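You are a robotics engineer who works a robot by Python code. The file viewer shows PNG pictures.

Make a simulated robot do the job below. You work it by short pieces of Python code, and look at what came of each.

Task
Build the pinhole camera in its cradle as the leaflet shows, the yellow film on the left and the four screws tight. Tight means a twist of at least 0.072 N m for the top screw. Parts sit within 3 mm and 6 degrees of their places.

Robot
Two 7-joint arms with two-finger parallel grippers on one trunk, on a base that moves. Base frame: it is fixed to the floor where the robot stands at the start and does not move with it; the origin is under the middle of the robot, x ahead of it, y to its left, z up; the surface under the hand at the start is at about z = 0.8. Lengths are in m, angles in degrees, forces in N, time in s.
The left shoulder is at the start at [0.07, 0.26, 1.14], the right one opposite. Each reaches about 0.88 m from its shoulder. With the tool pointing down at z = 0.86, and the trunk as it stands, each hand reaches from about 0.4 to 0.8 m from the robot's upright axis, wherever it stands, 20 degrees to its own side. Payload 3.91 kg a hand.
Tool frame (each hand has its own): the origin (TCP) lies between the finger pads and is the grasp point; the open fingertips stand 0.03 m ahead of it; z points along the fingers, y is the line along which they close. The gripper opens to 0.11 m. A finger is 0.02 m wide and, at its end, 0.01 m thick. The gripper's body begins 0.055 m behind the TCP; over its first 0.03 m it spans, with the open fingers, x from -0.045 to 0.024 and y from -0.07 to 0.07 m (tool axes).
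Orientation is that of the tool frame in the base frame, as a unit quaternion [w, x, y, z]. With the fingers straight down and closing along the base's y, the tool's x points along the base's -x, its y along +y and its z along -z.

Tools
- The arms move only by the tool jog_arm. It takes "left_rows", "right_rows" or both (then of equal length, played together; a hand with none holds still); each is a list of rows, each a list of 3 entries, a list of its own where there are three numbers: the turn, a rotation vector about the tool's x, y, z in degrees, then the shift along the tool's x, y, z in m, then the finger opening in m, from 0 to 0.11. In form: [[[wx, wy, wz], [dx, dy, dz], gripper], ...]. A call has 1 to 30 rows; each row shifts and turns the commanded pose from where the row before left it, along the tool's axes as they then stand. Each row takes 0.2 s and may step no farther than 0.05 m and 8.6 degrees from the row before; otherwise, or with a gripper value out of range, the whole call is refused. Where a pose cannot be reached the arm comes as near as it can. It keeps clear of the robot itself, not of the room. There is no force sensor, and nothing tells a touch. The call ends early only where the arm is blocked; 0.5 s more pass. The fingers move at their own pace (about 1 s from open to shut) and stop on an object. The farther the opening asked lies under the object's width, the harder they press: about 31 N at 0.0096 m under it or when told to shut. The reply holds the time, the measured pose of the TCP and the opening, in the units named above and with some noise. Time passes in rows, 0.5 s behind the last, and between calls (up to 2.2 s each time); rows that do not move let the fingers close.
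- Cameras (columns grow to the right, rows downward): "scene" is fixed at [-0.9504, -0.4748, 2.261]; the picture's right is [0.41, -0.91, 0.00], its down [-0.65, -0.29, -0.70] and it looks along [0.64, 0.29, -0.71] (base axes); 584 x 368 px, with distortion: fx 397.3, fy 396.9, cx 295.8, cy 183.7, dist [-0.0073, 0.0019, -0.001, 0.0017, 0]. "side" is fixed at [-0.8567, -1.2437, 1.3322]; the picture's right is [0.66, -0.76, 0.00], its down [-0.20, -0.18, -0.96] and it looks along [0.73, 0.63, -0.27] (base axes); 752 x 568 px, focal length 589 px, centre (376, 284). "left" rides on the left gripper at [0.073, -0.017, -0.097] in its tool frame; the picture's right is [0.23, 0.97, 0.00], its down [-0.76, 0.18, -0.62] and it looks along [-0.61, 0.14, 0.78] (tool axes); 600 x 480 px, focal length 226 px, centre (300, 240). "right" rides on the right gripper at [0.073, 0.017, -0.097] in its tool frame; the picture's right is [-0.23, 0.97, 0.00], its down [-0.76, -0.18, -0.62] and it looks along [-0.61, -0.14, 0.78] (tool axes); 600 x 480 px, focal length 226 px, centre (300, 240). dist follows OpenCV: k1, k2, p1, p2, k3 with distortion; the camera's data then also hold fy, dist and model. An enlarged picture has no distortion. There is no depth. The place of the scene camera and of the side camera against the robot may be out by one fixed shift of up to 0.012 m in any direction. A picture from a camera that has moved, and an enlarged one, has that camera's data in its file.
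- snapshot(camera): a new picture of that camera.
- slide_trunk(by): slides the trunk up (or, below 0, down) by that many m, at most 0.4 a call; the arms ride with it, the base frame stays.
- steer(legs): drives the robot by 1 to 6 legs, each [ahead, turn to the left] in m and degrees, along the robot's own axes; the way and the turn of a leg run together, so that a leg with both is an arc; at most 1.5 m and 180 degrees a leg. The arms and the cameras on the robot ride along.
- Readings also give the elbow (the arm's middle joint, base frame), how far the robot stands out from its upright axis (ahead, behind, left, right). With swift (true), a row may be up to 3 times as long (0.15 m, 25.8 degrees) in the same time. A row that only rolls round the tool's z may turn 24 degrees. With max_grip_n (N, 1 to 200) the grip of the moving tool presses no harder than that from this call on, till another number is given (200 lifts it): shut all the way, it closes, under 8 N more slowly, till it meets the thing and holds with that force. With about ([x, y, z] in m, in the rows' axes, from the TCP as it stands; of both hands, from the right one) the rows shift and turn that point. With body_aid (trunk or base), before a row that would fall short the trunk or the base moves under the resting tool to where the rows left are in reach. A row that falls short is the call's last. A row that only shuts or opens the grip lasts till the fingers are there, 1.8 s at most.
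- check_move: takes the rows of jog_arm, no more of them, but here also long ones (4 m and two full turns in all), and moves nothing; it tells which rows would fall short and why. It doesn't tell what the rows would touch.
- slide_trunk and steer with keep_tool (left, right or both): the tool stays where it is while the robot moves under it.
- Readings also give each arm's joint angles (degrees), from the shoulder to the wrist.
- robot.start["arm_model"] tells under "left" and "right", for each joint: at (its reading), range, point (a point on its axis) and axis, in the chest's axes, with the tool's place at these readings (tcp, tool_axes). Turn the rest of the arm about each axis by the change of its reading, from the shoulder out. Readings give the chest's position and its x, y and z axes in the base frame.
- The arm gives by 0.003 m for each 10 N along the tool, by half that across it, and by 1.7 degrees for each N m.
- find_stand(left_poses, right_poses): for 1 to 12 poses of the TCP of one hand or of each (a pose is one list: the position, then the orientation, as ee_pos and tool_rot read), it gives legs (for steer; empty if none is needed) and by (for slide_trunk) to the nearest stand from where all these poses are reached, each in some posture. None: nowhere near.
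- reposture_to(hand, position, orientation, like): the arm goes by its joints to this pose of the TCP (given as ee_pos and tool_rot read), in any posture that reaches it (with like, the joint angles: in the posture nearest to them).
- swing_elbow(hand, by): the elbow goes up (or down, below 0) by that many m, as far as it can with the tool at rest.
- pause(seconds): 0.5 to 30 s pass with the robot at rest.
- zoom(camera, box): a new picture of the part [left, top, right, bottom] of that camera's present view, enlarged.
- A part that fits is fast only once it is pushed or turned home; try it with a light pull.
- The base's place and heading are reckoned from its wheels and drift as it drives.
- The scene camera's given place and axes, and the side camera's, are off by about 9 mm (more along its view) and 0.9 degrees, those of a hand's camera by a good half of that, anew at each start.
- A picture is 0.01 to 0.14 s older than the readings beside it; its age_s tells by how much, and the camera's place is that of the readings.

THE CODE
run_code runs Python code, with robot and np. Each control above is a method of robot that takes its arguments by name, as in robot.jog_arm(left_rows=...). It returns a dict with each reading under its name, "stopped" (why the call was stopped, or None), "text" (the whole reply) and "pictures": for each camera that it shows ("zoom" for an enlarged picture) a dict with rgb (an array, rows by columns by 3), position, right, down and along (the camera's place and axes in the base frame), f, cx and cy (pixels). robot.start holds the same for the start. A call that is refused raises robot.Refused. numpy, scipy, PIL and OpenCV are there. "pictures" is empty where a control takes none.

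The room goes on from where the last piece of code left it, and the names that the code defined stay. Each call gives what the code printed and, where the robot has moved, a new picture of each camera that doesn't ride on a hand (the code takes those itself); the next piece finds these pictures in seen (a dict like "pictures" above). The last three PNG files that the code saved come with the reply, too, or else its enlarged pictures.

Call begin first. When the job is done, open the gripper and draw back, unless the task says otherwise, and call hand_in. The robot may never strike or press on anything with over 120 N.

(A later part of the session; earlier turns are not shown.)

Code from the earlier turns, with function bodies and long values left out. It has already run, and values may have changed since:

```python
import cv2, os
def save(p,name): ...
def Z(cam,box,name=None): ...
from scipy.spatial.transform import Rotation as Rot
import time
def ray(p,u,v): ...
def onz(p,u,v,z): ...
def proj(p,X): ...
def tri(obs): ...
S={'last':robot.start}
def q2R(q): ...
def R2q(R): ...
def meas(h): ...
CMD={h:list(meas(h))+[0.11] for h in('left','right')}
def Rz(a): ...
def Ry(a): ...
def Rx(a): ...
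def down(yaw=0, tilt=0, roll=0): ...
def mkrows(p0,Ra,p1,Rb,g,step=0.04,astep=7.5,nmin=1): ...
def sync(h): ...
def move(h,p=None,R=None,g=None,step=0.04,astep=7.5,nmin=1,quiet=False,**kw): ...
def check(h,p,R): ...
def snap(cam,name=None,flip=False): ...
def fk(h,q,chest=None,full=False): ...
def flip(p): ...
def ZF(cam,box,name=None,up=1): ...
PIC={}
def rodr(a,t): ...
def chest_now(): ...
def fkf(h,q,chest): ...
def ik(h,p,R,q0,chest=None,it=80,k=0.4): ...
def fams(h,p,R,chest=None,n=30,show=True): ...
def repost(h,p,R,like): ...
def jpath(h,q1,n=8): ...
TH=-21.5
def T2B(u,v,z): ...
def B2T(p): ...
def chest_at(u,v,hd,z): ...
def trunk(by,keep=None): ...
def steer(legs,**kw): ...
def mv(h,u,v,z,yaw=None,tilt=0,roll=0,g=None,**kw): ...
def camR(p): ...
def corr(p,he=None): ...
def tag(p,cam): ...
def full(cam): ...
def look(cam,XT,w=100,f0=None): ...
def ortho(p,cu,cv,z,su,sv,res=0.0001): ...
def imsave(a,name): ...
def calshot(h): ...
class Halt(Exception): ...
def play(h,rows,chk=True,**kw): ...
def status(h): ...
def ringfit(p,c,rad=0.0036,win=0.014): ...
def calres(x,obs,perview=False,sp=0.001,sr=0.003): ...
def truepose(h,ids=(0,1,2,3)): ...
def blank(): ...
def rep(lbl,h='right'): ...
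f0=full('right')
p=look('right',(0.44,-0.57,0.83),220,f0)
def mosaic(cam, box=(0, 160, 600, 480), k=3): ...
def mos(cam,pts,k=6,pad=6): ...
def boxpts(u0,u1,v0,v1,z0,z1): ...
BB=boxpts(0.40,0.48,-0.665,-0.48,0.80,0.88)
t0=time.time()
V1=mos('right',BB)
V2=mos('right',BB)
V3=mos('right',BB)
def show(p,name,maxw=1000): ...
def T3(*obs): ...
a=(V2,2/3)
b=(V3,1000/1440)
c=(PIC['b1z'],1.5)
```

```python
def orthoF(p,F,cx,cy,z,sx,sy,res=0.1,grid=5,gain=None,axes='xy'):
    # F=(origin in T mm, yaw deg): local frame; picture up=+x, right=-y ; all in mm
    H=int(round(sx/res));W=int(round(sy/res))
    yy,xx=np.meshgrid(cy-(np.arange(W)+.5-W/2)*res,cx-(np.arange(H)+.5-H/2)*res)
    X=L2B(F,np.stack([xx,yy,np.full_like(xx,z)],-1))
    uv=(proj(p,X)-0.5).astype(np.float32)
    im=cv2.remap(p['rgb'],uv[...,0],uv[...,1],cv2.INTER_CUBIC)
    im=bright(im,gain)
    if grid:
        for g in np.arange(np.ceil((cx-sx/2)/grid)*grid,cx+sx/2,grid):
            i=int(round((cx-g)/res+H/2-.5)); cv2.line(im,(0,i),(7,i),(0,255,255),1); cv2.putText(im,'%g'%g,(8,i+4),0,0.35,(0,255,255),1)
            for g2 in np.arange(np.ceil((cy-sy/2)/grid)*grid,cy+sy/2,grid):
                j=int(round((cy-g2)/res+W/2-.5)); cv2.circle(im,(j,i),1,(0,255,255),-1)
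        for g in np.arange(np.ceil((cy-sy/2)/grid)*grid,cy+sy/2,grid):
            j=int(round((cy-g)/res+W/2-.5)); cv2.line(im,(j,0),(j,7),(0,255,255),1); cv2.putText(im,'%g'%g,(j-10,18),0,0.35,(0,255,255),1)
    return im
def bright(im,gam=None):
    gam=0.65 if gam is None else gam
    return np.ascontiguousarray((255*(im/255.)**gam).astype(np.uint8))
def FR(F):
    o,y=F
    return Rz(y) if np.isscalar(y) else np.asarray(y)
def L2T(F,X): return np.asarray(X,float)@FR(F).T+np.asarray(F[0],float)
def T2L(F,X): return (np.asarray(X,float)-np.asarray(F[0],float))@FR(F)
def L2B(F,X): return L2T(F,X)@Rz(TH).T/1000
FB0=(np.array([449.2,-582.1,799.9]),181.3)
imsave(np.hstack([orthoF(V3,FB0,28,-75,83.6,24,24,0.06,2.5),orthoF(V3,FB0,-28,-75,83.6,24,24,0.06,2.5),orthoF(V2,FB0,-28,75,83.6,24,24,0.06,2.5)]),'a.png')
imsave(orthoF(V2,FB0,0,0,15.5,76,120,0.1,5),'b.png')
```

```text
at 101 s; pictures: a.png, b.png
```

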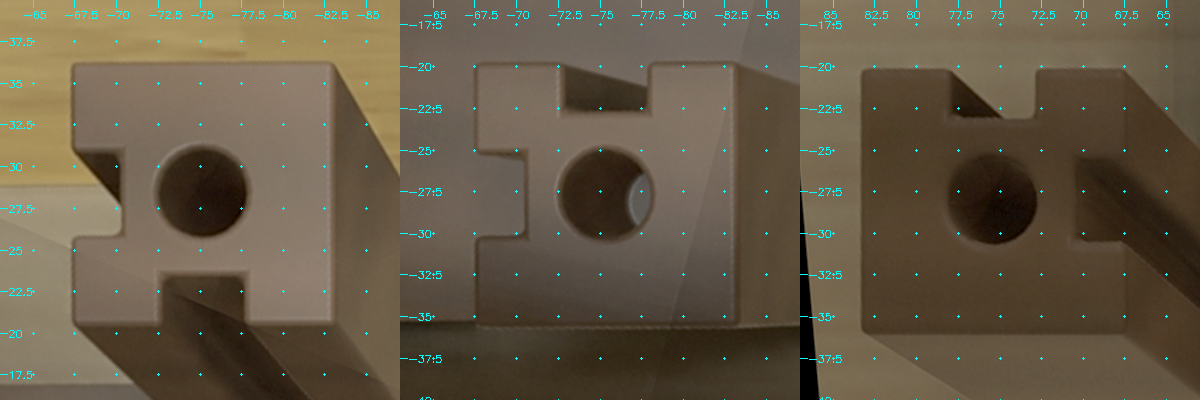

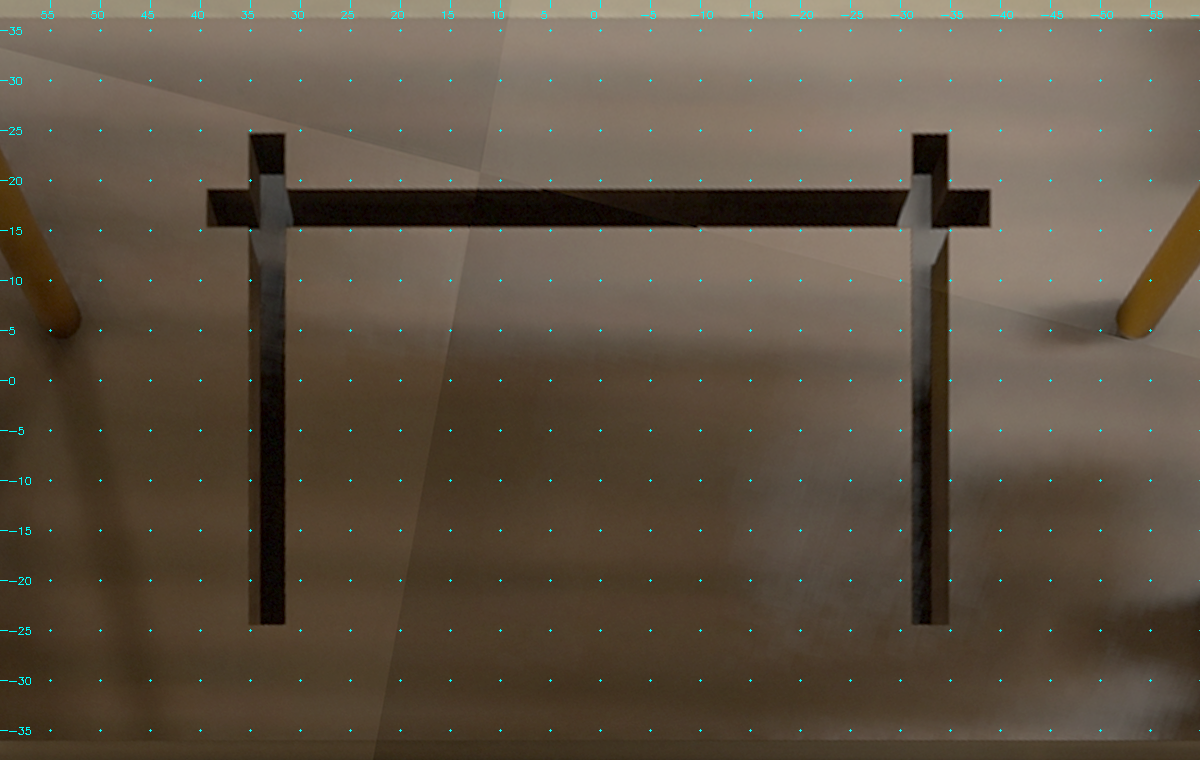

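```python
src='''
RT=Rz(TH)
def rv(w): return cv2.Rodrigues(np.radians(np.asarray(w,float)))[0]
def camT(p): return RT.T@p['position']*1000, RT.T@camR(p)
def toolT(p): return RT.T@p['tool'][0]*1000, RT.T@p['tool'][1]
def applyview(p,d):
    # shift the view (and its tool pose) by d: mm and deg about the tool point, T axes
    q=dict(p); Rd=RT@rv(d[3:])@RT.T; t=p['tool'][0]; s=RT@np.asarray(d[:3])/1000
    q['position']=t+s+Rd@(p['position']-t)
    for k in('right','down','along'): q[k]=Rd@p[k]
    q['tool']=(t+s,Rd@p['tool'][1]); return q
def boxedges(lo,hi):
    E=[]
    for ax in range(3):
        a,b=[i for i in range(3) if i!=ax]
        for sa in(lo,hi):
            for sb in(lo,hi):
                A=np.zeros(3);A[a]=sa[a];A[b]=sb[b];B=A.copy();A[ax]=lo[ax];B[ax]=hi[ax];E.append((A,B))
    return E
def poly(P,closed=True):
    P=[np.array(x,float) for x in P]; return [(P[i],P[(i+1)%len(P)]) for i in range(len(P)-(0 if closed else 1))]
def circ(c,r,n=16,ax=2):
    a=np.arange(n)*2*np.pi/n; r=r*2/(1+np.cos(np.pi/n)); i,j=[k for k in range(3) if k!=ax]
    P=np.tile(np.array(c,float),(n,1));P[:,i]+=r*np.cos(a);P[:,j]+=r*np.sin(a); return poly(P)
def sil(x,y,z0,z1,r,cam,r1=None):
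    d=np.array([cam[0]-x,cam[1]-y]);L=np.linalg.norm(d);d/=L;n=np.array([-d[1],d[0]]);E=[];r1=r if r1 is None else r1
    c=min(r/L,0.99);s=np.sqrt(1-c*c)
    for sg in(1,-1):
        o=d*c+sg*n*s;E.append((np.array([x+r*o[0],y+r*o[1],z0]),np.array([x+r1*o[0],y+r1*o[1],z1])))
    return E
class Obj:
    def __init__(s,name,model,dims,o,R):
        s.name=name;s.model=model;s.d=dict(dims);s.o=np.array(o,float);s.R=Rz(R) if np.isscalar(R) else np.array(R)
    @property
    def F(s): return (s.o,s.R)
    def ang(s): return Rot.from_matrix(s.R).as_euler('xyz',degrees=True)
    def __repr__(s): return '%s o=%s ang=%s'%(s.name,s.o.round(2),s.ang().round(2))
    def geo(s,cam): return s.model(s.d,(cam-s.o)@s.R)
def hits(F,sol,X,c,eps=0.25):
    Xl=(X-F[0])@F[1]; cl=(c-F[0])@F[1]; D=cl-Xl; D=np.where(np.abs(D)<1e-9,1e-9,D); out=np.zeros(len(X),bool)
    for b in sol:
        if len(b)==2:
            lo=np.array(b[0],float)+eps;hi=np.array(b[1],float)-eps
            if (hi<=lo).any(): m=(lo+hi)/2;lo=np.minimum(lo,m-.02);hi=np.maximum(hi,m+.02)
            t0=(lo-Xl)/D;t1=(hi-Xl)/D; tn=np.minimum(t0,t1).max(1);tf=np.maximum(t0,t1).min(1)
        else:
            x,y,z0,z1,r=b; r=r-eps; P=Xl[:,:2]-[x,y];A=(D[:,:2]**2).sum(1);B=(P*D[:,:2]).sum(1);C=(P**2).sum(1)-r*r;q=B*B-A*C;sq=np.sqrt(np.maximum(q,0))
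            ta=(z0+eps-Xl[:,2])/D[:,2];tb=(z1-eps-Xl[:,2])/D[:,2]
            tn=np.maximum((-B-sq)/A,np.minimum(ta,tb));tf=np.where(q>0,np.minimum((-B+sq)/A,np.maximum(ta,tb)),-1)
        out|=(tn<tf)&(tf>0)&(tn<1)
    return out
def gripsol(g):
    h=g/2
    return [((-47,-74,-85),(27,74,-53)),((-47,-80,-200),(30,80,-85)),((-12,h-0.3,-55),(12,h+13,31)),((-12,-h-13,-55),(12,-h+0.3,31)),((-13,h,-55),(13,h+20,10)),((-13,-h-20,-55),(13,-h,10))]
def samples(p,objs,grips,space=7):
    c,C=camT(p); H,W=p['rgb'].shape[:2]; geos=[o.geo(c) for o in objs]; out=[]
    for oi,(o,(E,sol)) in enumerate(zip(objs,geos)):
        if not len(E): out.append(None); continue
        E=np.array(E,float); ET=E@o.R.T+o.o; ok=((ET-c)@C[:,2]>15).all(1); uv=projT(p,ET); L=np.linalg.norm(uv[:,1]-uv[:,0],axis=1)
        idx=[];ts=[]
        for i in np.where(ok&(L>1.5))[0]:
            n=int(min(40,max(1,(L[i]-4)//space))); m=min(0.3,3/L[i]); idx+=[i]*n; ts+=list(m+(1-2*m)*(np.arange(n)+.5)/n)
        if not idx: out.append(None); continue
        idx=np.array(idx);ts=np.array(ts); X=ET[idx,0]*(1-ts[:,None])+ET[idx,1]*ts[:,None]; U=projT(p,X)
        v=(U[:,0]>4)&(U[:,0]<W-4)&(U[:,1]>4)&(U[:,1]<H-4)
        for o2,(E2,s2) in zip(objs,geos): v&=~hits(o2.F,s2,X,c)
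        for F,g in grips: v&=~hits(F,gripsol(g),X,c,0)
        T=uv[idx,1]-uv[idx,0];T/=np.linalg.norm(T,axis=1)[:,None]
        out.append((idx[v],ts[v],U[v],T[v],np.linalg.norm(X[v]-c,axis=1)))
    return out
def projT(p,X): return proj(p,np.asarray(X,float)@RT.T/1000)
def limg(p):
    if 'L' not in p: p['L']=cv2.GaussianBlur(np.sqrt(p['rgb'].astype(np.float32)+4),(0,0),0.7)
    return p['L']
def search(p,U,T,rad,thr=0.12):
    L=limg(p); N=np.stack([-T[:,1],T[:,0]],1); rm=int(np.ceil(rad.max()))+2; s=np.arange(-rm,rm+.1,0.5)
    prof=0
    for t in(-3,-1.5,0,1.5,3):
        P=(U[:,None]+N[:,None]*s[None,:,None]+T[:,None]*t-0.5).astype(np.float32)
        prof=prof+cv2.remap(L,P[...,0],P[...,1],cv2.INTER_LINEAR,borderMode=cv2.BORDER_REPLICATE)/5
    G=np.linalg.norm(prof[:,2:]-prof[:,:-2],axis=2); s=s[1:-1]
    pk=np.zeros_like(G,bool);pk[:,1:-1]=(G[:,1:-1]>=G[:,2:])&(G[:,1:-1]>G[:,:-2])
    Wt=np.minimum(G,1.0)**0.7*pk*np.exp(-0.5*(s[None]/(0.6*rad[:,None]))**2)*(np.abs(s[None])<=rad[:,None])*(G>thr)
    j=np.clip(Wt.argmax(1),1,len(s)-2);i=np.arange(len(U));den=G[i,j-1]-2*G[i,j]+G[i,j+1]
    off=s[j]+0.5*np.where(den<-1e-9,0.5*(G[i,j-1]-G[i,j+1])/np.minimum(den,-1e-9),0)
    Q=U+N*off[:,None]; ok=Wt[i,j]>0
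    H,W=L.shape[:2]
    if W>600 and p.get('cam') in('left','right'): ok&=~((np.abs((Q[:,0]+300)%600-300)<2.5)&(np.abs(N[:,0])>0.5))
    if H>480 and p.get('cam') in('left','right'): ok&=~((np.abs((Q[:,1]+240)%480-240)<2.5)&(np.abs(N[:,1])>0.5))
    return Q,N,ok,np.minimum(G[i,j],0.6)/0.6
def fit(views,objs,free={},dims={},vs=(0.8,0.07),rads=(2.5,1.5,0.8,0.5,0.35),verbose=True,extra=None,thr=0.12):
    # views: list of pictures (pictures with the same 'grp' share a correction); free: name -> 6 sigmas (mm, deg; T axes); dims: (name,key)->sigma
    grp=[];gi=[]
    for p in views:
        k=p.get('grp',id(p))
        if k not in grp: grp.append(k)
        gi.append(grp.index(k))
    sig=[]
    for k in range(len(grp)):
        v=views[gi.index(k)].get('vs',vs); sig+=[v[0]]*3+[v[1]]*3
    oi={}
    for o in objs:
        if o.name in free: oi[o.name]=len(sig); sig+=list(free[o.name])
    di={}
    for k in dims: di[k]=len(sig); sig.append(dims[k])
    sig=np.array(sig,float); x=np.zeros(len(sig)); act=np.where(sig>0)[0]; base={o.name:(o.o.copy(),o.R.copy(),dict(o.d)) for o in objs}
    def setx(x):
        for o in objs:
            b=base[o.name]
            if o.name in oi: d=x[oi[o.name]:oi[o.name]+6]; o.o=b[0]+d[:3]; o.R=rv(d[3:])@b[1]
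            for (n,k),j in di.items():
                if n==o.name: o.d[k]=b[2][k]+x[j]
        return [applyview(p,x[6*g:6*g+6]) for p,g in zip(views,gi)]
    for p in views: limg(p)
    for rad in rads:
        V=setx(x); M=[]
        for vi,p in enumerate(V):
            grips=[(toolT(p),p.get('g',110))] if p.get('cam') in('left','right') else []
            grips+=p.get('other',[])
            for k,sm in enumerate(samples(p,objs,grips)):
                if sm is None or not len(sm[0]): continue
                idx,ts,U,T,dist=sm; sc=dist/p['f']; Q,N,ok,w=search(p,U,T,np.maximum(rad/sc,2.0),thr)
                if ok.any(): M.append((vi,k,idx[ok],ts[ok],Q[ok],N[ok],sc[ok],w[ok],len(ok)))
        cache={}
        def res(x):
            V=setx(x);out=[]
            for vi,k,idx,ts,Q,N,sc,w,n in M:
                o=objs[k]; key=(vi,k,tuple(o.d.values()))
                if getattr(o.model,'viewdep',False) or key not in cache: cache[key]=np.array(o.geo(camT(V[vi])[0])[0],float)
                E=cache[key]
                X=(E[idx,0]*(1-ts[:,None])+E[idx,1]*ts[:,None])@o.R.T+o.o
                out.append(((projT(V[vi],X)-Q)*N).sum(1)*sc)
            return np.concatenate(out)
        w0=np.concatenate([m[7] for m in M]); r=res(x); J=np.zeros((len(r),len(act)))
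        for a,j in enumerate(act):
            xx=x.copy();xx[j]+=0.02;J[:,a]=(res(xx)-r)/0.02
        dx=np.zeros(len(act)); cs=max(rad*0.25,0.08)
        for it in range(12):
            rr=r+J@dx; w=w0/(1+(rr/(cs*(3 if it<3 else 1)))**2)**(1 if it<6 else 2)/0.3**2
            A=J.T@(J*w[:,None])+np.diag(1/sig[act]**2); dx=np.linalg.solve(A,-J.T@(w*r)-x[act]/sig[act]**2)
        x[act]+=dx
    r=res(x); V=setx(x); sd=np.zeros(len(x)); sd[act]=np.sqrt(np.diag(np.linalg.inv(A)))
    info={'x':x,'sd':sd,'q':{}}; i=0
    for m in M:
        rr=r[i:i+len(m[2])]; i+=len(m[2]); info['q'][(m[0],objs[m[1]].name)]=(int((np.abs(rr)<0.2).sum()),m[8])
    if verbose:
        print(' inl',' '.join('%d:%s %d/%d'%(k+v) for k,v in info['q'].items()))
        for g in range(len(grp)):
            if sig[6*g]>0: print(' view',g,x[6*g:6*g+6].round(2))
        for o in objs:
            if o.name in oi: print(' ',o,'sd',sd[oi[o.name]:oi[o.name]+6].round(2))
        if di: print(' ',', '.join('%s.%s=%.2f(%.2f)'%(n,k,base[n][2][k]+x[j],sd[j]) for (n,k),j in di.items()))
    return V,info
def overlay(p,objs,name=None,crop=None,maxw=900,gam=0.65,pad=25,draw=True):
    im=bright(p['rgb'],gam); grips=[(toolT(p),p.get('g',110))] if p.get('cam') in('left','right') else []
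    H,W=im.shape[:2]; l,t,r_,b=0,0,W,H
    if crop is not None:
        uv=projT(p,crop); l,t=np.maximum(uv.min(0)-pad,0).astype(int); r_,b=np.minimum(uv.max(0)+pad,[W,H]).astype(int)
    im=im[t:b,l:r_]; s=min(maxw/max(im.shape[:2]),3); im=cv2.resize(im,None,fx=s,fy=s,interpolation=cv2.INTER_AREA if s<1 else cv2.INTER_CUBIC)
    cols=[(0,255,255),(255,0,255),(0,255,0),(255,255,0),(255,128,0),(128,128,255)]
    if draw and objs:
      for k,sm in enumerate(samples(p,objs,grips+p.get('other',[]),space=7/min(s,1))):
        if sm is None: continue
        for u in (sm[2]-[l,t])*s-0.5: cv2.circle(im,(int(round(u[0]*16)),int(round(u[1]*16))),14,cols[k%6],-1,cv2.LINE_AA,4)
    if name: imsave(im,name)
    return im
def m_base(d,cam):
    hx,hy,hb,hp,ps,ws,dp=[d[k] for k in('hx','hy','hb','hp','ps','ws','dp')]; E=[];sol=[((-hx,-hy,0),(hx,hy,hb))]
    for sx in(1,-1):
        for sy in(1,-1):
            cx,cy=hx-ps/2,hy-ps/2; w=ws/2; xi,yi=hx-ps,hy-ps
            P=[(hx,hy),(xi,hy),(xi,cy+w),(xi+dp,cy+w),(xi+dp,cy-w),(xi,cy-w),(xi,yi),(cx-w,yi),(cx-w,yi+dp),(cx+w,yi+dp),(cx+w,yi),(hx,yi)]
            E+=poly([(sx*x,sy*y,hp) for x,y in P])+circ((sx*cx,sy*cy,hp),d['rh'],12)
            for i in(0,1,2,5,6,7,10,11): E.append(((sx*P[i][0],sy*P[i][1],hb),(sx*P[i][0],sy*P[i][1],hp)))
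            for (a,b,c,e) in [(xi+dp,hx,yi+dp,hy),(xi,xi+dp+1,cy+w,hy),(xi,cx-w,yi,cy-w),(cx+w,hx,yi,yi+dp+1)]:
                sol.append(((min(sx*a,sx*b),min(sy*c,sy*e),hb-1),(max(sx*a,sx*b),max(sy*c,sy*e),hp)))
    yi=hy-ps;xi=hx-ps
    for s in(1,-1):
        E+=[((s*hx,-yi,hb),(s*hx,yi,hb)),((-xi,s*hy,hb),(xi,s*hy,hb))]
        if d.get('bot',1): E+=[((s*hx,-hy,0),(s*hx,hy,0)),((-hx,s*hy,0),(hx,s*hy,0))]
        if d.get('slots',1):
            w=d['wf']/2;y=s*d['yd'];L=d['ld'];xf=d['xf']
            E+=poly([(xf-w,y-w,hb),(-L,y-w,hb),(-L,y+w,hb),(xf-w,y+w,hb)],False)+poly([(xf+w,y-w,hb),(L,y-w,hb),(L,y+w,hb),(xf+w,y+w,hb)],False)
            E+=[((xf+s*w,-d['yd']+w,hb),(xf+s*w,d['yd']-w,hb))]+poly([(xf-w,y+s*w,hb),(xf-w,s*d['lf'],hb),(xf+w,s*d['lf'],hb),(xf+w,y+s*w,hb)],False)
        if d.get('pins',1):
            E+=sil(d['xp'],s*d['yp'],hb+1,59,d['rp'],cam); sol.append((d['xp'],s*d['yp'],hb,61,d['rp']))
    return E,sol
def m_cradle(d,cam):
    hx,hy,h,px,py,zf=[d[k] for k in('hx','hy','h','px','py','zf')]
    E=poly([(hx,hy,h),(-hx,hy,h),(-hx,-hy,h),(hx,-hy,h)])+poly([(px,py,h),(-px,py,h),(-px,-py,h),(px,-py,h)])
    if d.get('floor',1): E+=poly([(px,py,zf),(-px,py,zf),(-px,-py,zf),(px,-py,zf)])+poly([(hx,hy,0),(-hx,hy,0),(-hx,-hy,0),(hx,-hy,0)])
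    for sx in(1,-1):
        for sy in(1,-1): E+=circ((sx*d['sx'],sy*d['sy'],d['sz']),d['sr'],12)
    sol=[((px,-hy,0),(hx,hy,h)),((-hx,-hy,0),(-px,hy,h)),((-hx,py,0),(hx,hy,h)),((-hx,-hy,0),(hx,-py,h))]
    return E,sol
'''
open('lib1.py','w').write(src); exec(src)
_tag=tag
def tag(p,cam):
    q=_tag(p,cam); q['g']=S['last'][cam+'_opening']*1000; return q
base=Obj('base',m_base,dict(hx=35.8,hy=83.0,hb=15.5,hp=83.6,ps=15.7,ws=5.2,dp=3.0,rh=2.75,wf=3.7,yd=33.2,ld=24.5,xf=17.2,lf=39.2,xp=6,yp=53.4,rp=1.7),FB0[0],FB0[1])
t0=time.time()
VV,info=fit([V1,V2,V3],[base],{'base':[2,2,2,0.05,0.05,1]},{('base',k):0.5 for k in base.d})
print(time.time()-t0)
overlay(VV[1],[base],'a.png',maxw=1200);
```

```text
inl 0:base 999/1216 1:base 1096/1214 2:base 922/1045
 view 0 [-0.28  0.25  0.09 -0.04 -0.04  0.12]
 view 1 [-0.04 -0.02 -0.34  0.06  0.02  0.03]
 view 2 [ 0.29 -0.23  0.22 -0.06  0.01 -0.14]
  base o=[ 449.33 -582.11  800.08] ang=[  -0.02   -0.01 -178.65] sd [0.47 0.46 0.78 0.03 0.03 0.04]
  base.hx=35.99(0.10), base.hy=82.99(0.22), base.hb=15.91(0.19), base.hp=83.79(0.28), base.ps=15.82(0.05), base.ws=4.98(0.04), base.dp=2.98(0.05), base.rh=2.69(0.04), base.wf=3.67(0.03), base.yd=33.06(0.09), base.ld=24.47(0.09), base.xf=17.03(0.06), base.lf=39.03(0.16), base.xp=5.98(0.04), base.yp=53.56(0.15), base.rp=2.02(0.03)
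1.7838134765625
at 101 s; pictures: a.png
```

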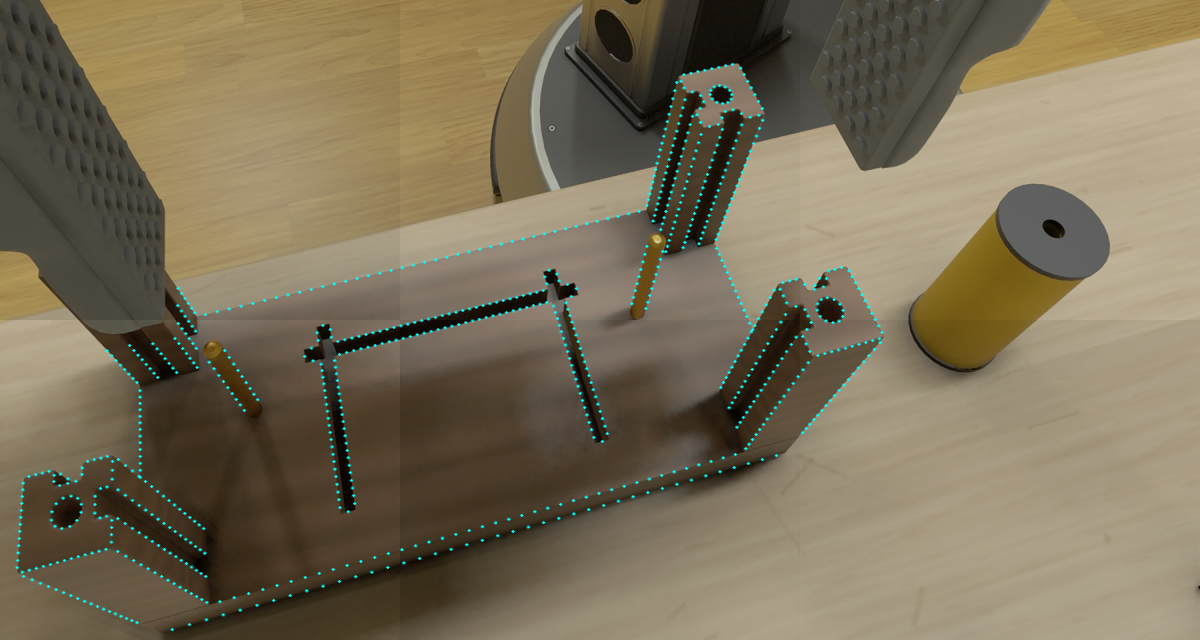

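```python
base.d.update(hx=36,hy=83,hb=16,hp=84,ps=15.9,ws=5,dp=3,rh=2.7,wf=3.7,yd=33,ld=24.5,xf=17,lf=39,xp=6,yp=53.5,rp=2); base.o[2]=800
mv('right',0.60,-0.53,0.99,180)
mv('right',0.66,-0.52,0.98,90)
mv('right',0.66,-0.52,0.98,5)
RK=boxpts(0.64,0.83,-0.72,-0.34,0.80,0.89)
R1=mos('right',RK); print(R1['rgb'].shape,show(R1,'a.png',1400))
mv('right',0.72,-0.62,0.97,90)
R2=mos('right',RK); print(R2['rgb'].shape,show(R2,'b.png',1200))
mv('right',0.72,-0.48,0.97,180); mv('right',0.72,-0.44,0.97,270)
R3=mos('right',RK); print(R3['rgb'].shape,show(R3,'c.png',1200))
```

```text
r T [ 600.5 -529.7  992.9] err [0.5 0.3 2.9] rot [ 0.36 -0.05 -0.18] g 110.4 J [89, 75, -106, 110, -73, -6, -34]
r T [ 661.8 -519.9  984.8] err [1.8 0.1 4.8] rot [ 0.16  0.03 -0.1 ] g 110.4 J [83, 68, -99, 95, -75, -4, 48]
r T [ 660.7 -519.1  983.4] err [0.7 0.9 3.4] rot [ 0.08 -0.33 -0.05] g 110.4 J [78, 68, -92, 94, -78, -6, 132]
(1440, 3000, 3) 0.4666666666666667
r T [ 720.7 -620.1  975.6] err [ 0.7 -0.1  5.6] rot [ 0.16  0.03 -0.01] g 110.4 J [86, 66, -108, 68, -70, 7, 24]
(2400, 2400, 3) 0.5
r T [ 721.  -479.6  974.4] err [1.  0.4 4.4] rot [-0.09 -0.13 -0.06] g 110.4 J [93, 55, -117, 81, -66, 5, -42]
r T [ 720.  -439.3  976.5] err [-0.   0.7  6.5] rot [-0.06 -0.09  0.15] g 110.4 J [98, 50, -127, 83, -60, 8, -124]
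(2400, 2400, 3) 0.5
at 118 s; pictures: scene, side, a.png, b.png, c.png
```

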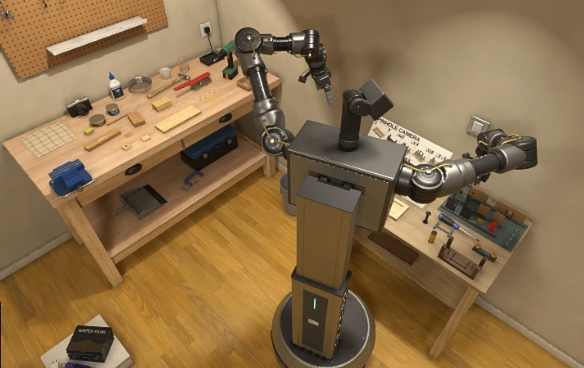

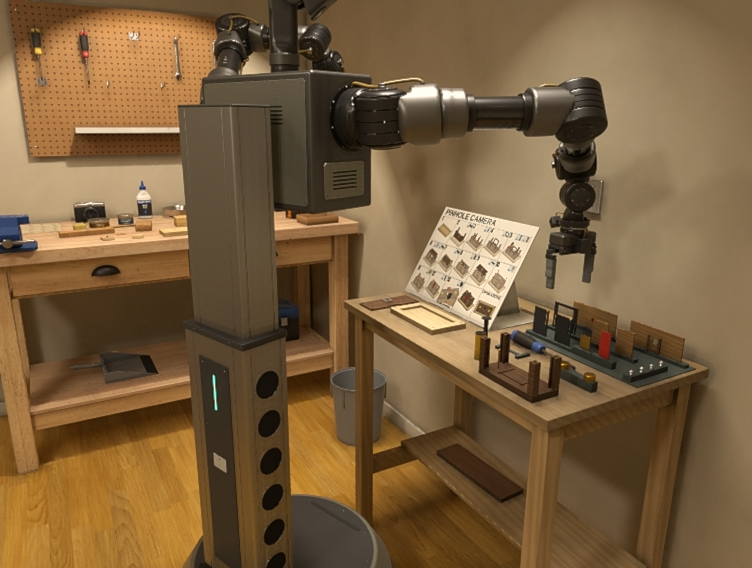

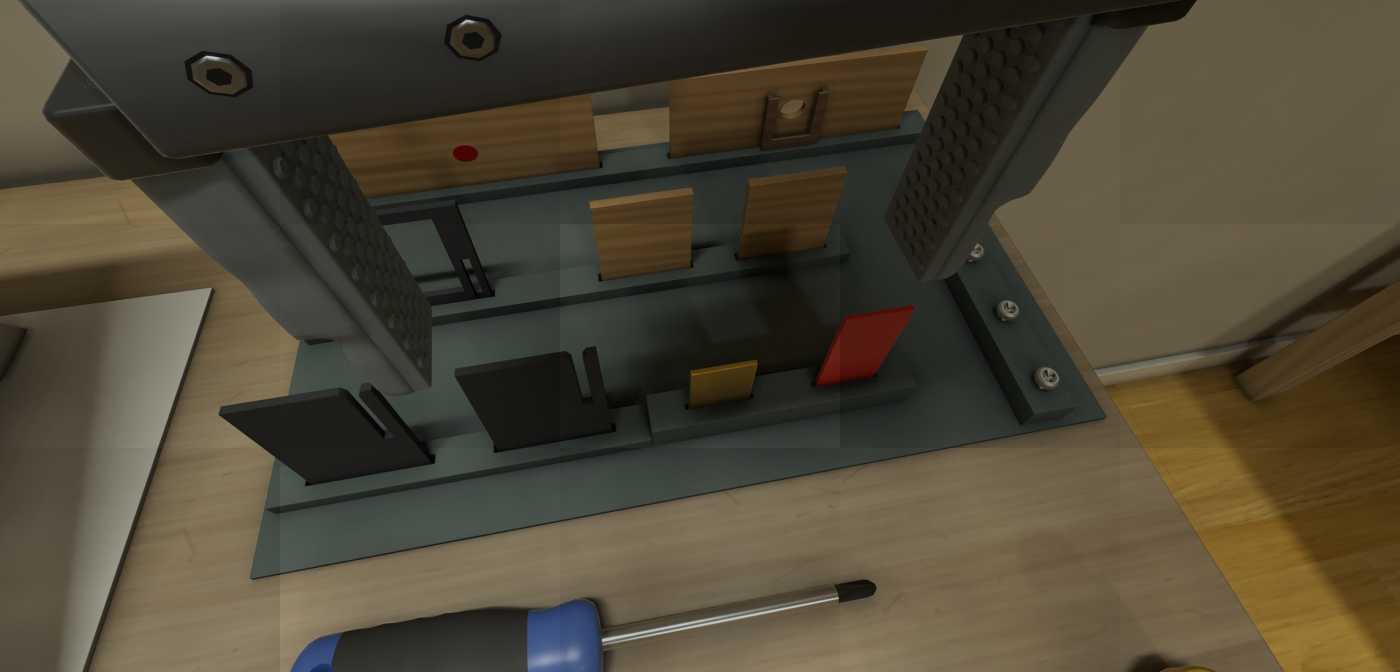

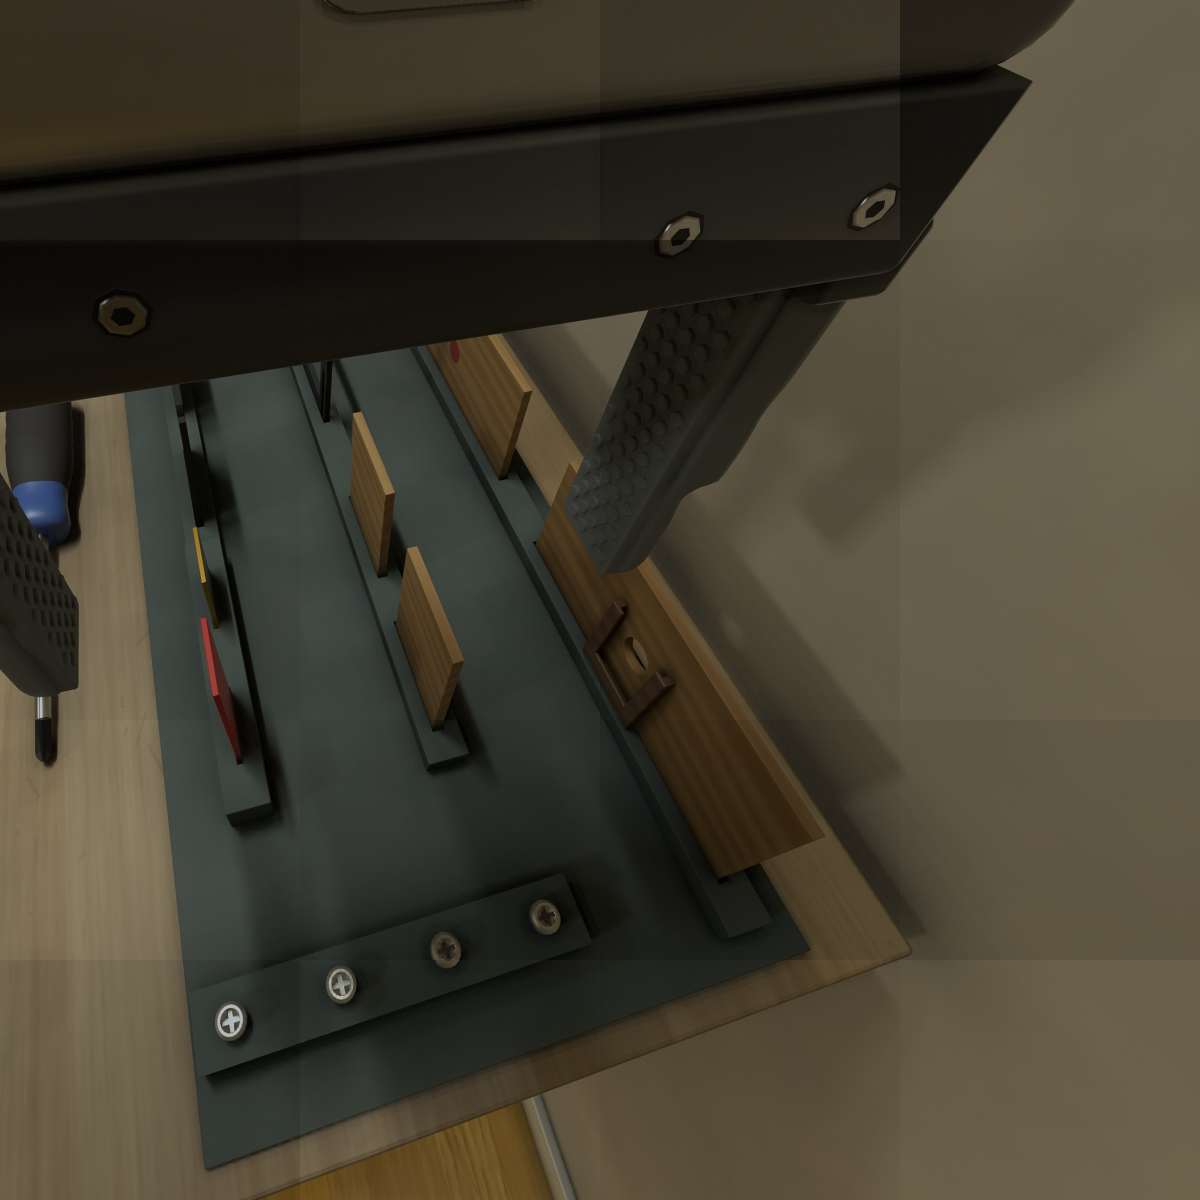

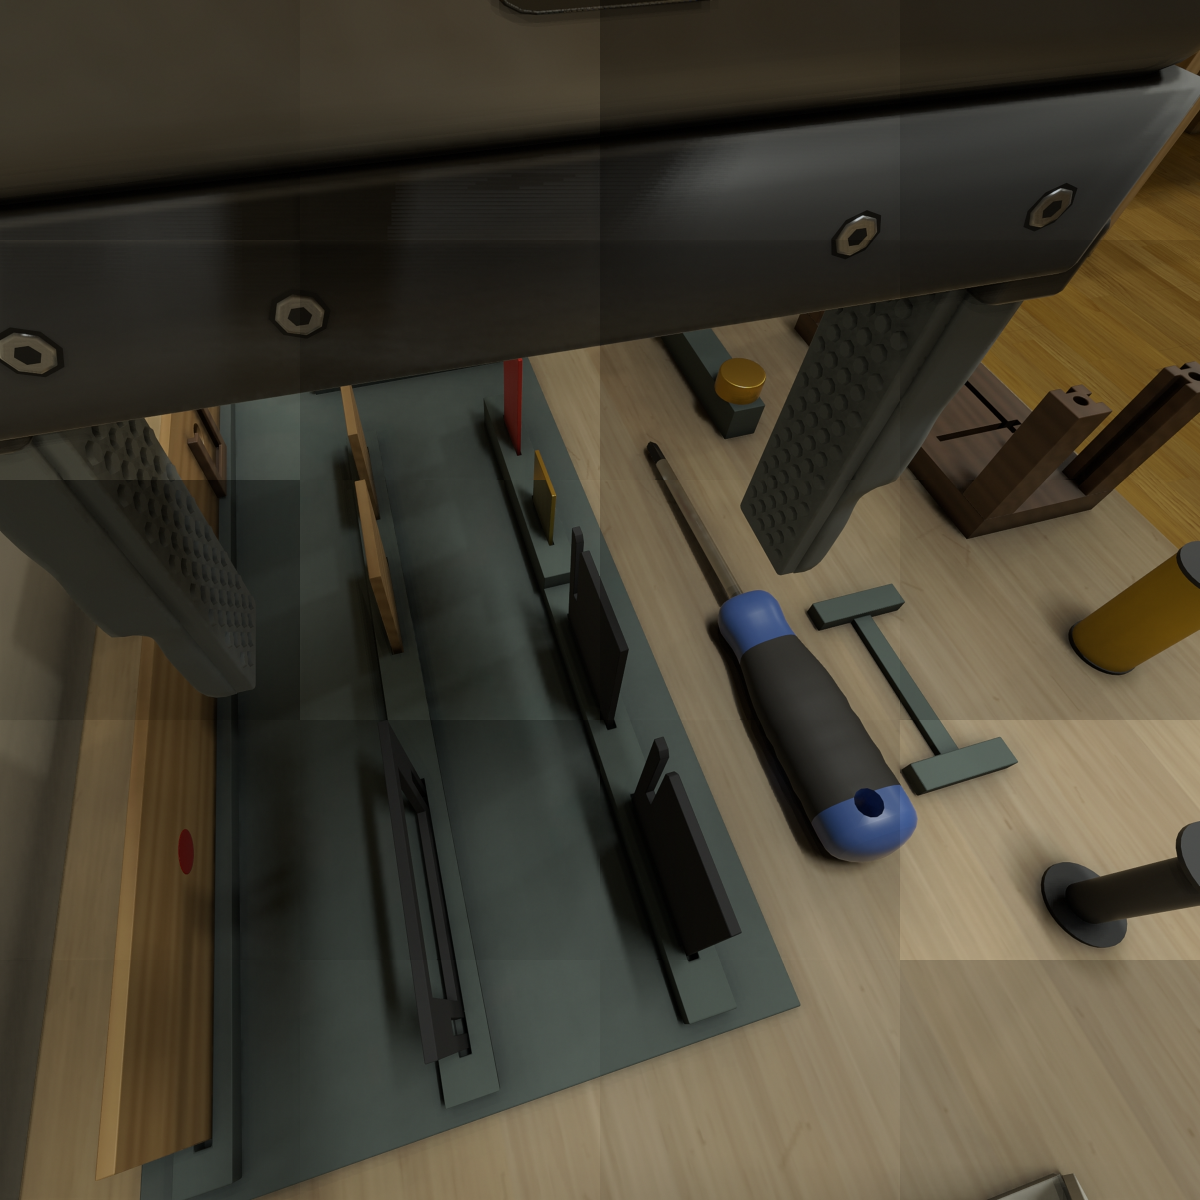

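```python
a=(R1,1400/3000);b=(R2,.5);c=(R3,.5)
for nm,pa,pb,pc in [('d1 tl',(221,410),None,(737,935)),('d1 tr',(366,385),None,(660,740)),('d1 bl',(308,484),None,(692,955)),('d2 tl',(457,372),None,(625,653)),('d2 tr',(590,348),None,(577,529)),('s1 tl',(591,203),(357,414),(374,577)),('s1 tr',(692,189),(390,493),(360,482)),('s2 tl',(747,181),(412,549),None),('s2 tr',(846,170),(457,663),(346,388)),('pin tl',(690,371),(196,529),(553,496)),('pin tr',(757,362),(204,581),(537,452)),('red tl',(846,318),(205,620),None),('red tr',(913,308),(216,694),None),('fr tr',(457,203),None,(386,722)),('front tr',(926,50),(819,838),None),('sc1',(1047,378),(231,1020),None),('sc2',(1007,310),(341,984),None)]:
    print(nm,T3(*[(x[0],x[1],uv) for x,uv in zip((a,b,c),(pa,pb,pc)) if uv]))
def oz(p,s,uv,z): return (B2T(onz(p,uv[0]/s,uv[1]/s,z/1000))*1000).round(1)
print(oz(R3,.5,(430,1062),876),oz(R2,.5,(572,465),870),oz(R2,.5,(528,392),870),oz(R3,.5,(105,1177),870))
```

```text
d1 tl (array([ 682.4, -373.5,  879.6]), [0.73, 0.73])
d1 tr (array([ 683.8, -420.1,  881. ]), [0.29, 0.29])
d1 bl (array([ 678.1, -372.8,  810.5]), [0.06, 0.06])
d2 tl (array([ 684.5, -448.6,  878.7]), [1.06, 1.06])
d2 tr (array([ 685.8, -494.5,  881.2]), [0.54, 0.54])
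s1 tl (array([ 757.9, -498.5,  870.3]), [0.7, 0.4, 1.0])
s1 tr (array([ 759.1, -542.5,  870.4]), [0.81, 0.76, 1.36])
s2 tl (array([ 760.6, -568.1,  870.1]), [0.25, 0.25])
s2 tr (array([ 762.4, -611.2,  863.1]), [5.3, 1.27, 5.33])
pin tl (array([ 684. , -529.8,  854.4]), [0.42, 0.75, 1.1])
pin tr (array([ 684.2, -555. ,  854.6]), [1.03, 1.07, 1.17])
red tl (array([ 685.4, -585.5,  880.6]), [0.64, 0.64])
red tr (array([ 685.7, -610.3,  880.9]), [0.77, 0.77])
fr tr (array([ 758.7, -444. ,  879. ]), [1.06, 1.06])
front tr (array([ 838.5, -683. ,  869.2]), [1.07, 1.07])
sc1 (array([ 673.1, -683.2,  822.9]), [0.71, 0.71])
sc2 (array([ 706.3, -682.2,  822.6]), [0.56, 0.56])
[ 757.5 -366.6  876. ] [ 833.6 -545.2  870. ] [ 833.7 -502.5  870. ] [ 828.2 -363.8  870. ]
at 118 s; pictures: none, as the robot has not moved
```

```python
def resync(h,k=0.6):
    p,R=meas(h); CMD[h][0]=CMD[h][0]+k*(p-CMD[h][0]); CMD[h][1]=Rot.from_rotvec(k*Rot.from_matrix(R@CMD[h][1].T).as_rotvec()).as_matrix()@CMD[h][1]
resync('right',0.8)
mv('right',0.70,-0.44,0.98,150); resync('right',.3); mv('right',0.69,-0.44,0.98,60); resync('right',.3)
mv('right',0.69,-0.43,0.97,15,15); resync('right',.3)
R4=mos('right',boxpts(0.68,0.83,-0.52,-0.35,0.80,0.885))
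def faceon(p,o,yaw,cy,cz,sy,sz,res=0.15,grid=5,gain=0.5):
    # plate frame: normal x (yaw), picture up=z, right=-y
    R=Rz(yaw)@np.array([[0,0,-1],[0,1,0],[1,0,0]],float)
    return orthoF(p,(np.array(o,float),R),cz,cy,0,sz,sy,res,grid,gain)
imsave(np.hstack([faceon(R1,(682.5,-472,880),1.5,0,-35,64,84),faceon(R4,(756,-405.5,879),1.5,0,-35,94,84)]),'a.png')
imsave(faceon(R1,(833,-613,870),1.5,0,-32,150,76),'b.png')
```

```text
r T [ 700.4 -441.   980.4] err [ 0.4 -1.   0.4] rot [-0.11  0.01 -0.3 ] g 110.4 J [89, 55, -108, 87, -72, 0, -5]
r T [ 691.2 -440.2  979.1] err [ 1.2 -0.2 -0.9] rot [ 0.07 -0.09 -0.33] g 110.4 J [87, 56, -104, 90, -73, -2, 85]
r T [ 690.8 -429.6  972. ] err [0.8 0.4 2. ] rot [ 0.25  0.24 -0.28] g 110.4 J [81, 62, -100, 102, -63, -18, 134]
at 127 s; pictures: scene, side, a.png, b.png
```

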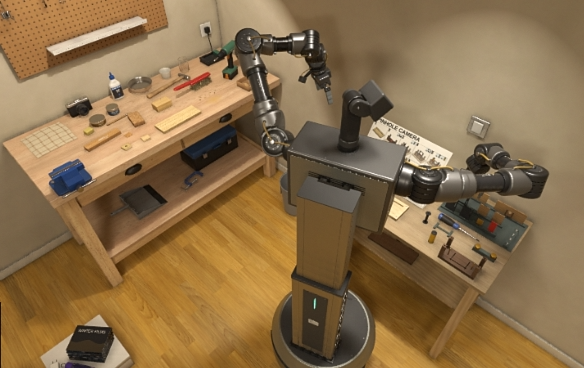

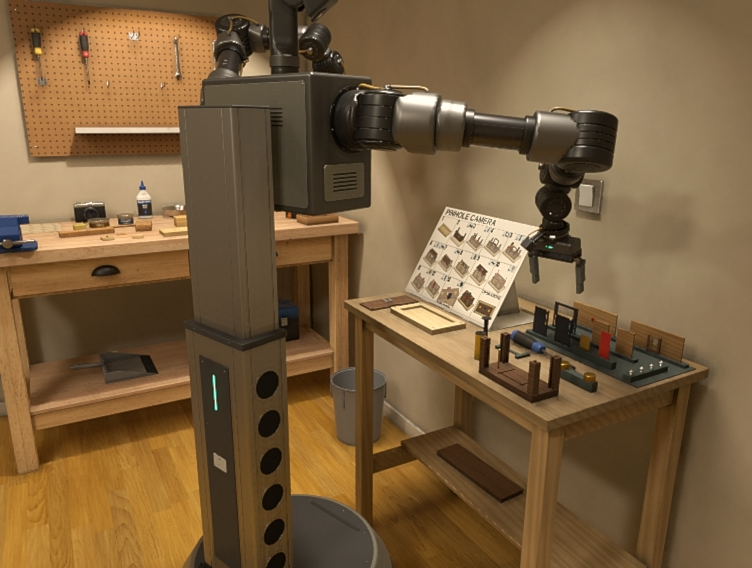

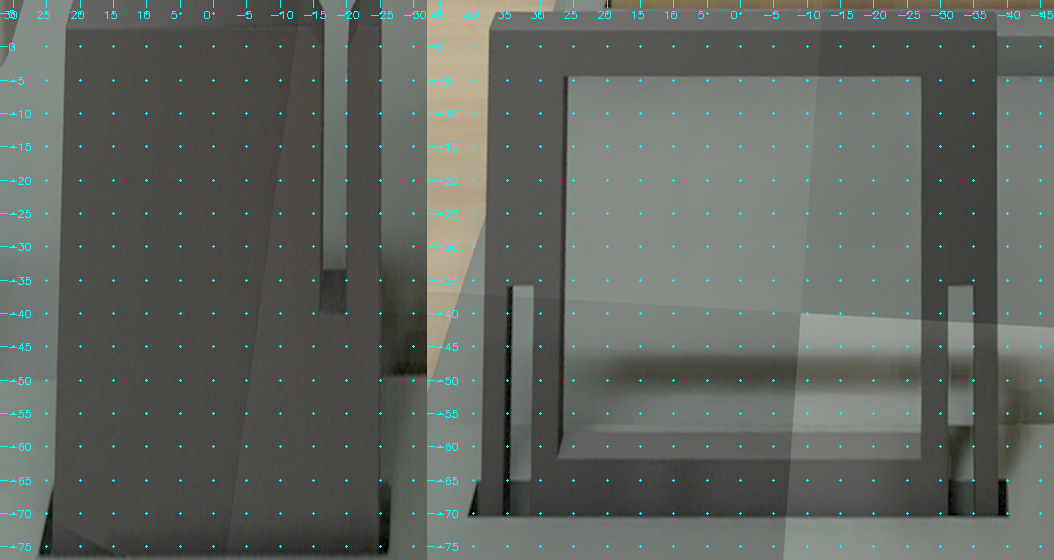

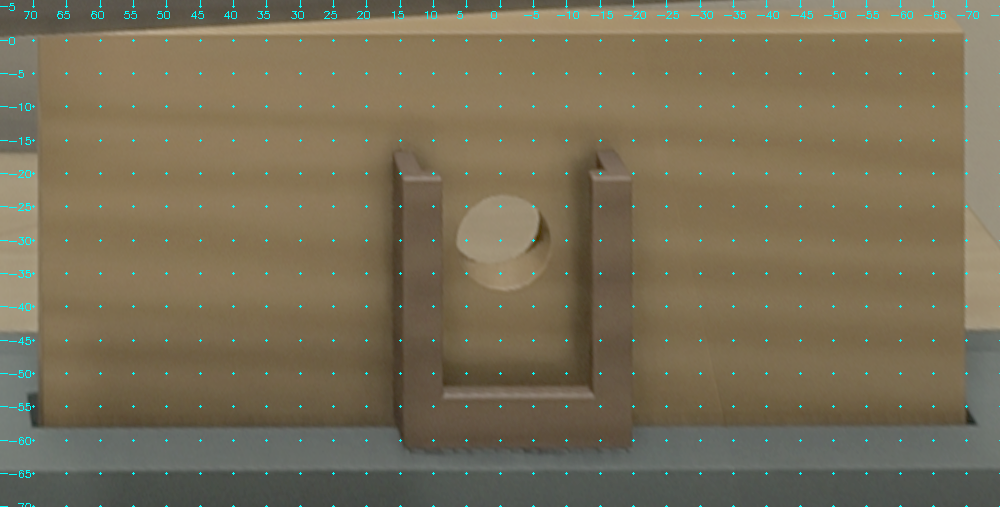

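```python
src='''
def prism(P,t):
    E=poly([(t/2,y,z) for y,z in P])+poly([(-t/2,y,z) for y,z in P])
    return E+[((-t/2,y,z),(t/2,y,z)) for y,z in P]
def m_plate(d,cam):
    t,w,H=d['t'],d['w']/2,d['H']
    return prism([(w,0),(-w,0),(-w,-H),(w,-H)],t),[((-t/2,-w,-H),(t/2,w,0))]
def m_div(d,cam):
    t,w,H,a,b,n,c=d['t'],d['w']/2,d['H'],d['yn']+d['wn']/2,d['yn']-d['wn']/2,d['dn'],d['ch']
    P=[(w,0),(a+c,0),(a,-c),(a,-n),(b,-n),(b,-c),(b-c,0),(-w,0),(-w,-H),(w,-H)]
    return prism(P,t),[((-t/2,a,-H),(t/2,w,0)),((-t/2,-w,-H),(t/2,b,0)),((-t/2,-w,-H),(t/2,w,-n))]
def m_gate(d,cam):
    t,w,H,a,b,n=d['t'],d['w']/2,d['H'],d['yn']+d['wn']/2,d['yn']-d['wn']/2,d['dn'];ww,z0,z1=d['ww'],d['z0'],d['z1']
    P=[(w,0),(-w,0),(-w,-H),(-a,-H),(-a,-n),(-b,-n),(-b,-H),(b,-H),(b,-n),(a,-n),(a,-H),(w,-H)]
    B=[(-w,w,-z0,0),(a,w,-H,0),(-w,-a,-H,0),(ww,b,-H,0),(-b,-ww,-H,0),(ww,w,-n,0),(-w,-ww,-n,0),(-b,b,-H,-z1)]
    return prism(P,t)+prism([(ww,-z0),(-ww,-z0),(-ww,-z1),(ww,-z1)],t),[((-t/2,y0,za),(t/2,y1,zb)) for y0,y1,za,zb in B]
def m_occ(d,cam): return [],d['sol']
'''
open('lib2.py','w').write(src); exec(src)
dD=dict(t=2.5,w=48,H=78,yn=-17,wn=3.8,dn=39,ch=1.0)
P_={}
P_['d1']=Obj('d1',m_div,dD,(682.5,-397,880),1.5);P_['d2']=Obj('d2',m_div,dD,(684,-472,880),1.5)
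P_['gate']=Obj('gate',m_gate,dict(t=2.5,w=77,H=78,yn=33,wn=3.8,dn=39,ww=27,z0=7,z1=64),(757.8,-405.5,880),1.5)
P_['s1']=Obj('s1',m_plate,dict(t=4,w=45,H=68),(758.7,-520.5,870),1.5);P_['s2']=Obj('s2',m_plate,dict(t=4,w=45,H=68),(760.8,-590.5,870),1.5)
P_['pin']=Obj('pin',m_plate,dict(t=1.5,w=25,H=45),(684,-542.4,854.5),1.5);P_['red']=Obj('red',m_plate,dict(t=1.5,w=25,H=70),(685.5,-598,880.7),1.5)
P_['back']=Obj('back',m_plate,dict(t=4,w=139,H=68),(831,-433,870),1.5);P_['front']=Obj('front',m_plate,dict(t=4,w=139,H=68),(836,-613.5,870),1.5)
rack=Obj('rack',m_occ,dict(sol=[((-10,-150,0),(170,170,10))]),(683,-525,800),1.5)
rack2=Obj('rack2',m_occ,dict(sol=[((-8,-105,0),(8,12,19))]),(683,-525,800),1.5)
class _O(Obj):
    pass
def fitO(views,objs,occs=(),**kw):
    return fit(views,list(objs)+list(occs),**kw)
rack.d={};rack.model=lambda d,c:([],[((-10,-150,0),(170,170,10.5))]); rack2.d={};rack2.model=lambda d,c:([],[((-8,-105,0),(8,12,19))])
objs=list(P_.values())
free={o.name:[2,2,1,0.3,1.5,1] for o in objs}
RV,info=fit([R1,R2,R3,R4],objs+[rack,rack2],free,{(o.name,k):0.5 for o in objs for k in o.d if k not in('H',)},rads=(3,2.5,1.5,1,0.6,0.4,0.35),thr=0.08)
overlay(RV[0],objs+[rack,rack2],'a.png',crop=np.array(boxpts(675,840,-690,-370,805,882)),maxw=1400)
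overlay(RV[2],objs+[rack,rack2],'b.png',crop=np.array(boxpts(675,770,-620,-365,805,882)),maxw=1100);
```

```text
inl 0:d1 174/181 0:d2 179/200 0:gate 180/186 0:s1 124/127 0:s2 125/127 0:pin 59/73 0:red 72/109 0:back 11/11 0:front 25/31 1:d2 72/116 1:gate 12/18 1:s1 119/119 1:s2 131/131 1:pin 62/70 1:red 100/105 1:back 58/58 1:front 102/137 2:d1 165/180 2:d2 158/172 2:gate 284/300 2:s1 113/124 2:s2 38/42 2:pin 64/68 2:red 26/31 2:back 121/127 3:d1 261/274 3:d2 259/278 3:gate 458/512 3:s1 168/168 3:s2 178/181 3:pin 112/116 3:red 11/17 3:back 134/137 3:front 47/53
 view 0 [-0.07  0.4  -0.01  0.04 -0.04 -0.02]
 view 1 [-0.9  -0.44 -0.05  0.    0.02 -0.01]
 view 2 [ 0.77 -0.21  0.37  0.01 -0.1   0.02]
 view 3 [-0.17  0.33  0.11 -0.04  0.11  0.05]
  d1 o=[ 683.4  -397.18  879.62] ang=[0.04 2.68 1.59] sd [0.35 0.38 0.3  0.09 0.1  0.09]
  d2 o=[ 685.44 -472.38  879.69] ang=[0.01 2.64 1.52] sd [0.35 0.35 0.29 0.08 0.08 0.08]
  gate o=[ 758.83 -405.2   879.58] ang=[0.08 2.61 1.55] sd [0.37 0.37 0.3  0.06 0.07 0.06]
  s1 o=[ 758.37 -520.42  870.08] ang=[-0.07 -0.12  1.54] sd [0.37 0.35 0.29 0.09 0.1  0.08]
  s2 o=[ 760.36 -590.63  869.98] ang=[-0.08 -0.06  1.59] sd [0.37 0.37 0.3  0.1  0.1  0.09]
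  pin o=[ 683.85 -542.67  854.77] ang=[0.01 0.05 1.37] sd [0.35 0.36 0.31 0.18 0.15 0.14]
  red o=[ 684.84 -597.4   880.77] ang=[ 0.01 -0.43  1.54] sd [0.35 0.41 0.34 0.18 0.1  0.19]
  back o=[ 831.12 -433.28  870.24] ang=[ 0.05 -0.11  1.57] sd [0.42 0.37 0.32 0.07 0.17 0.07]
  front o=[ 836.44 -613.77  869.8 ] ang=[0.08 0.17 1.62] sd [0.47 0.4  0.38 0.09 0.27 0.07]
  d1.t=2.85(0.04), d1.w=47.84(0.10), d1.yn=-17.09(0.06), d1.wn=4.04(0.09), d1.dn=39.02(0.25), d1.ch=1.40(0.14), d2.t=2.79(0.04), d2.w=47.89(0.09), d2.yn=-16.98(0.05), d2.wn=3.91(0.06), d2.dn=39.06(0.23), d2.ch=1.13(0.34), gate.t=2.93(0.04), gate.w=77.00(0.12), gate.yn=33.10(0.06), gate.wn=4.02(0.07), gate.dn=39.02(0.46), gate.ww=27.11(0.05), gate.z0=6.69(0.08), gate.z1=61.36(0.15), s1.t=3.99(0.04), s1.w=44.90(0.09), s2.t=3.94(0.04), s2.w=44.89(0.09), pin.t=1.72(0.05), pin.w=25.93(0.10), red.t=1.84(0.06), red.w=25.22(0.33), back.t=3.81(0.05), back.w=139.21(0.20), front.t=4.05(0.08), front.w=139.19(0.23)
at 127 s; pictures: a.png, b.png
```

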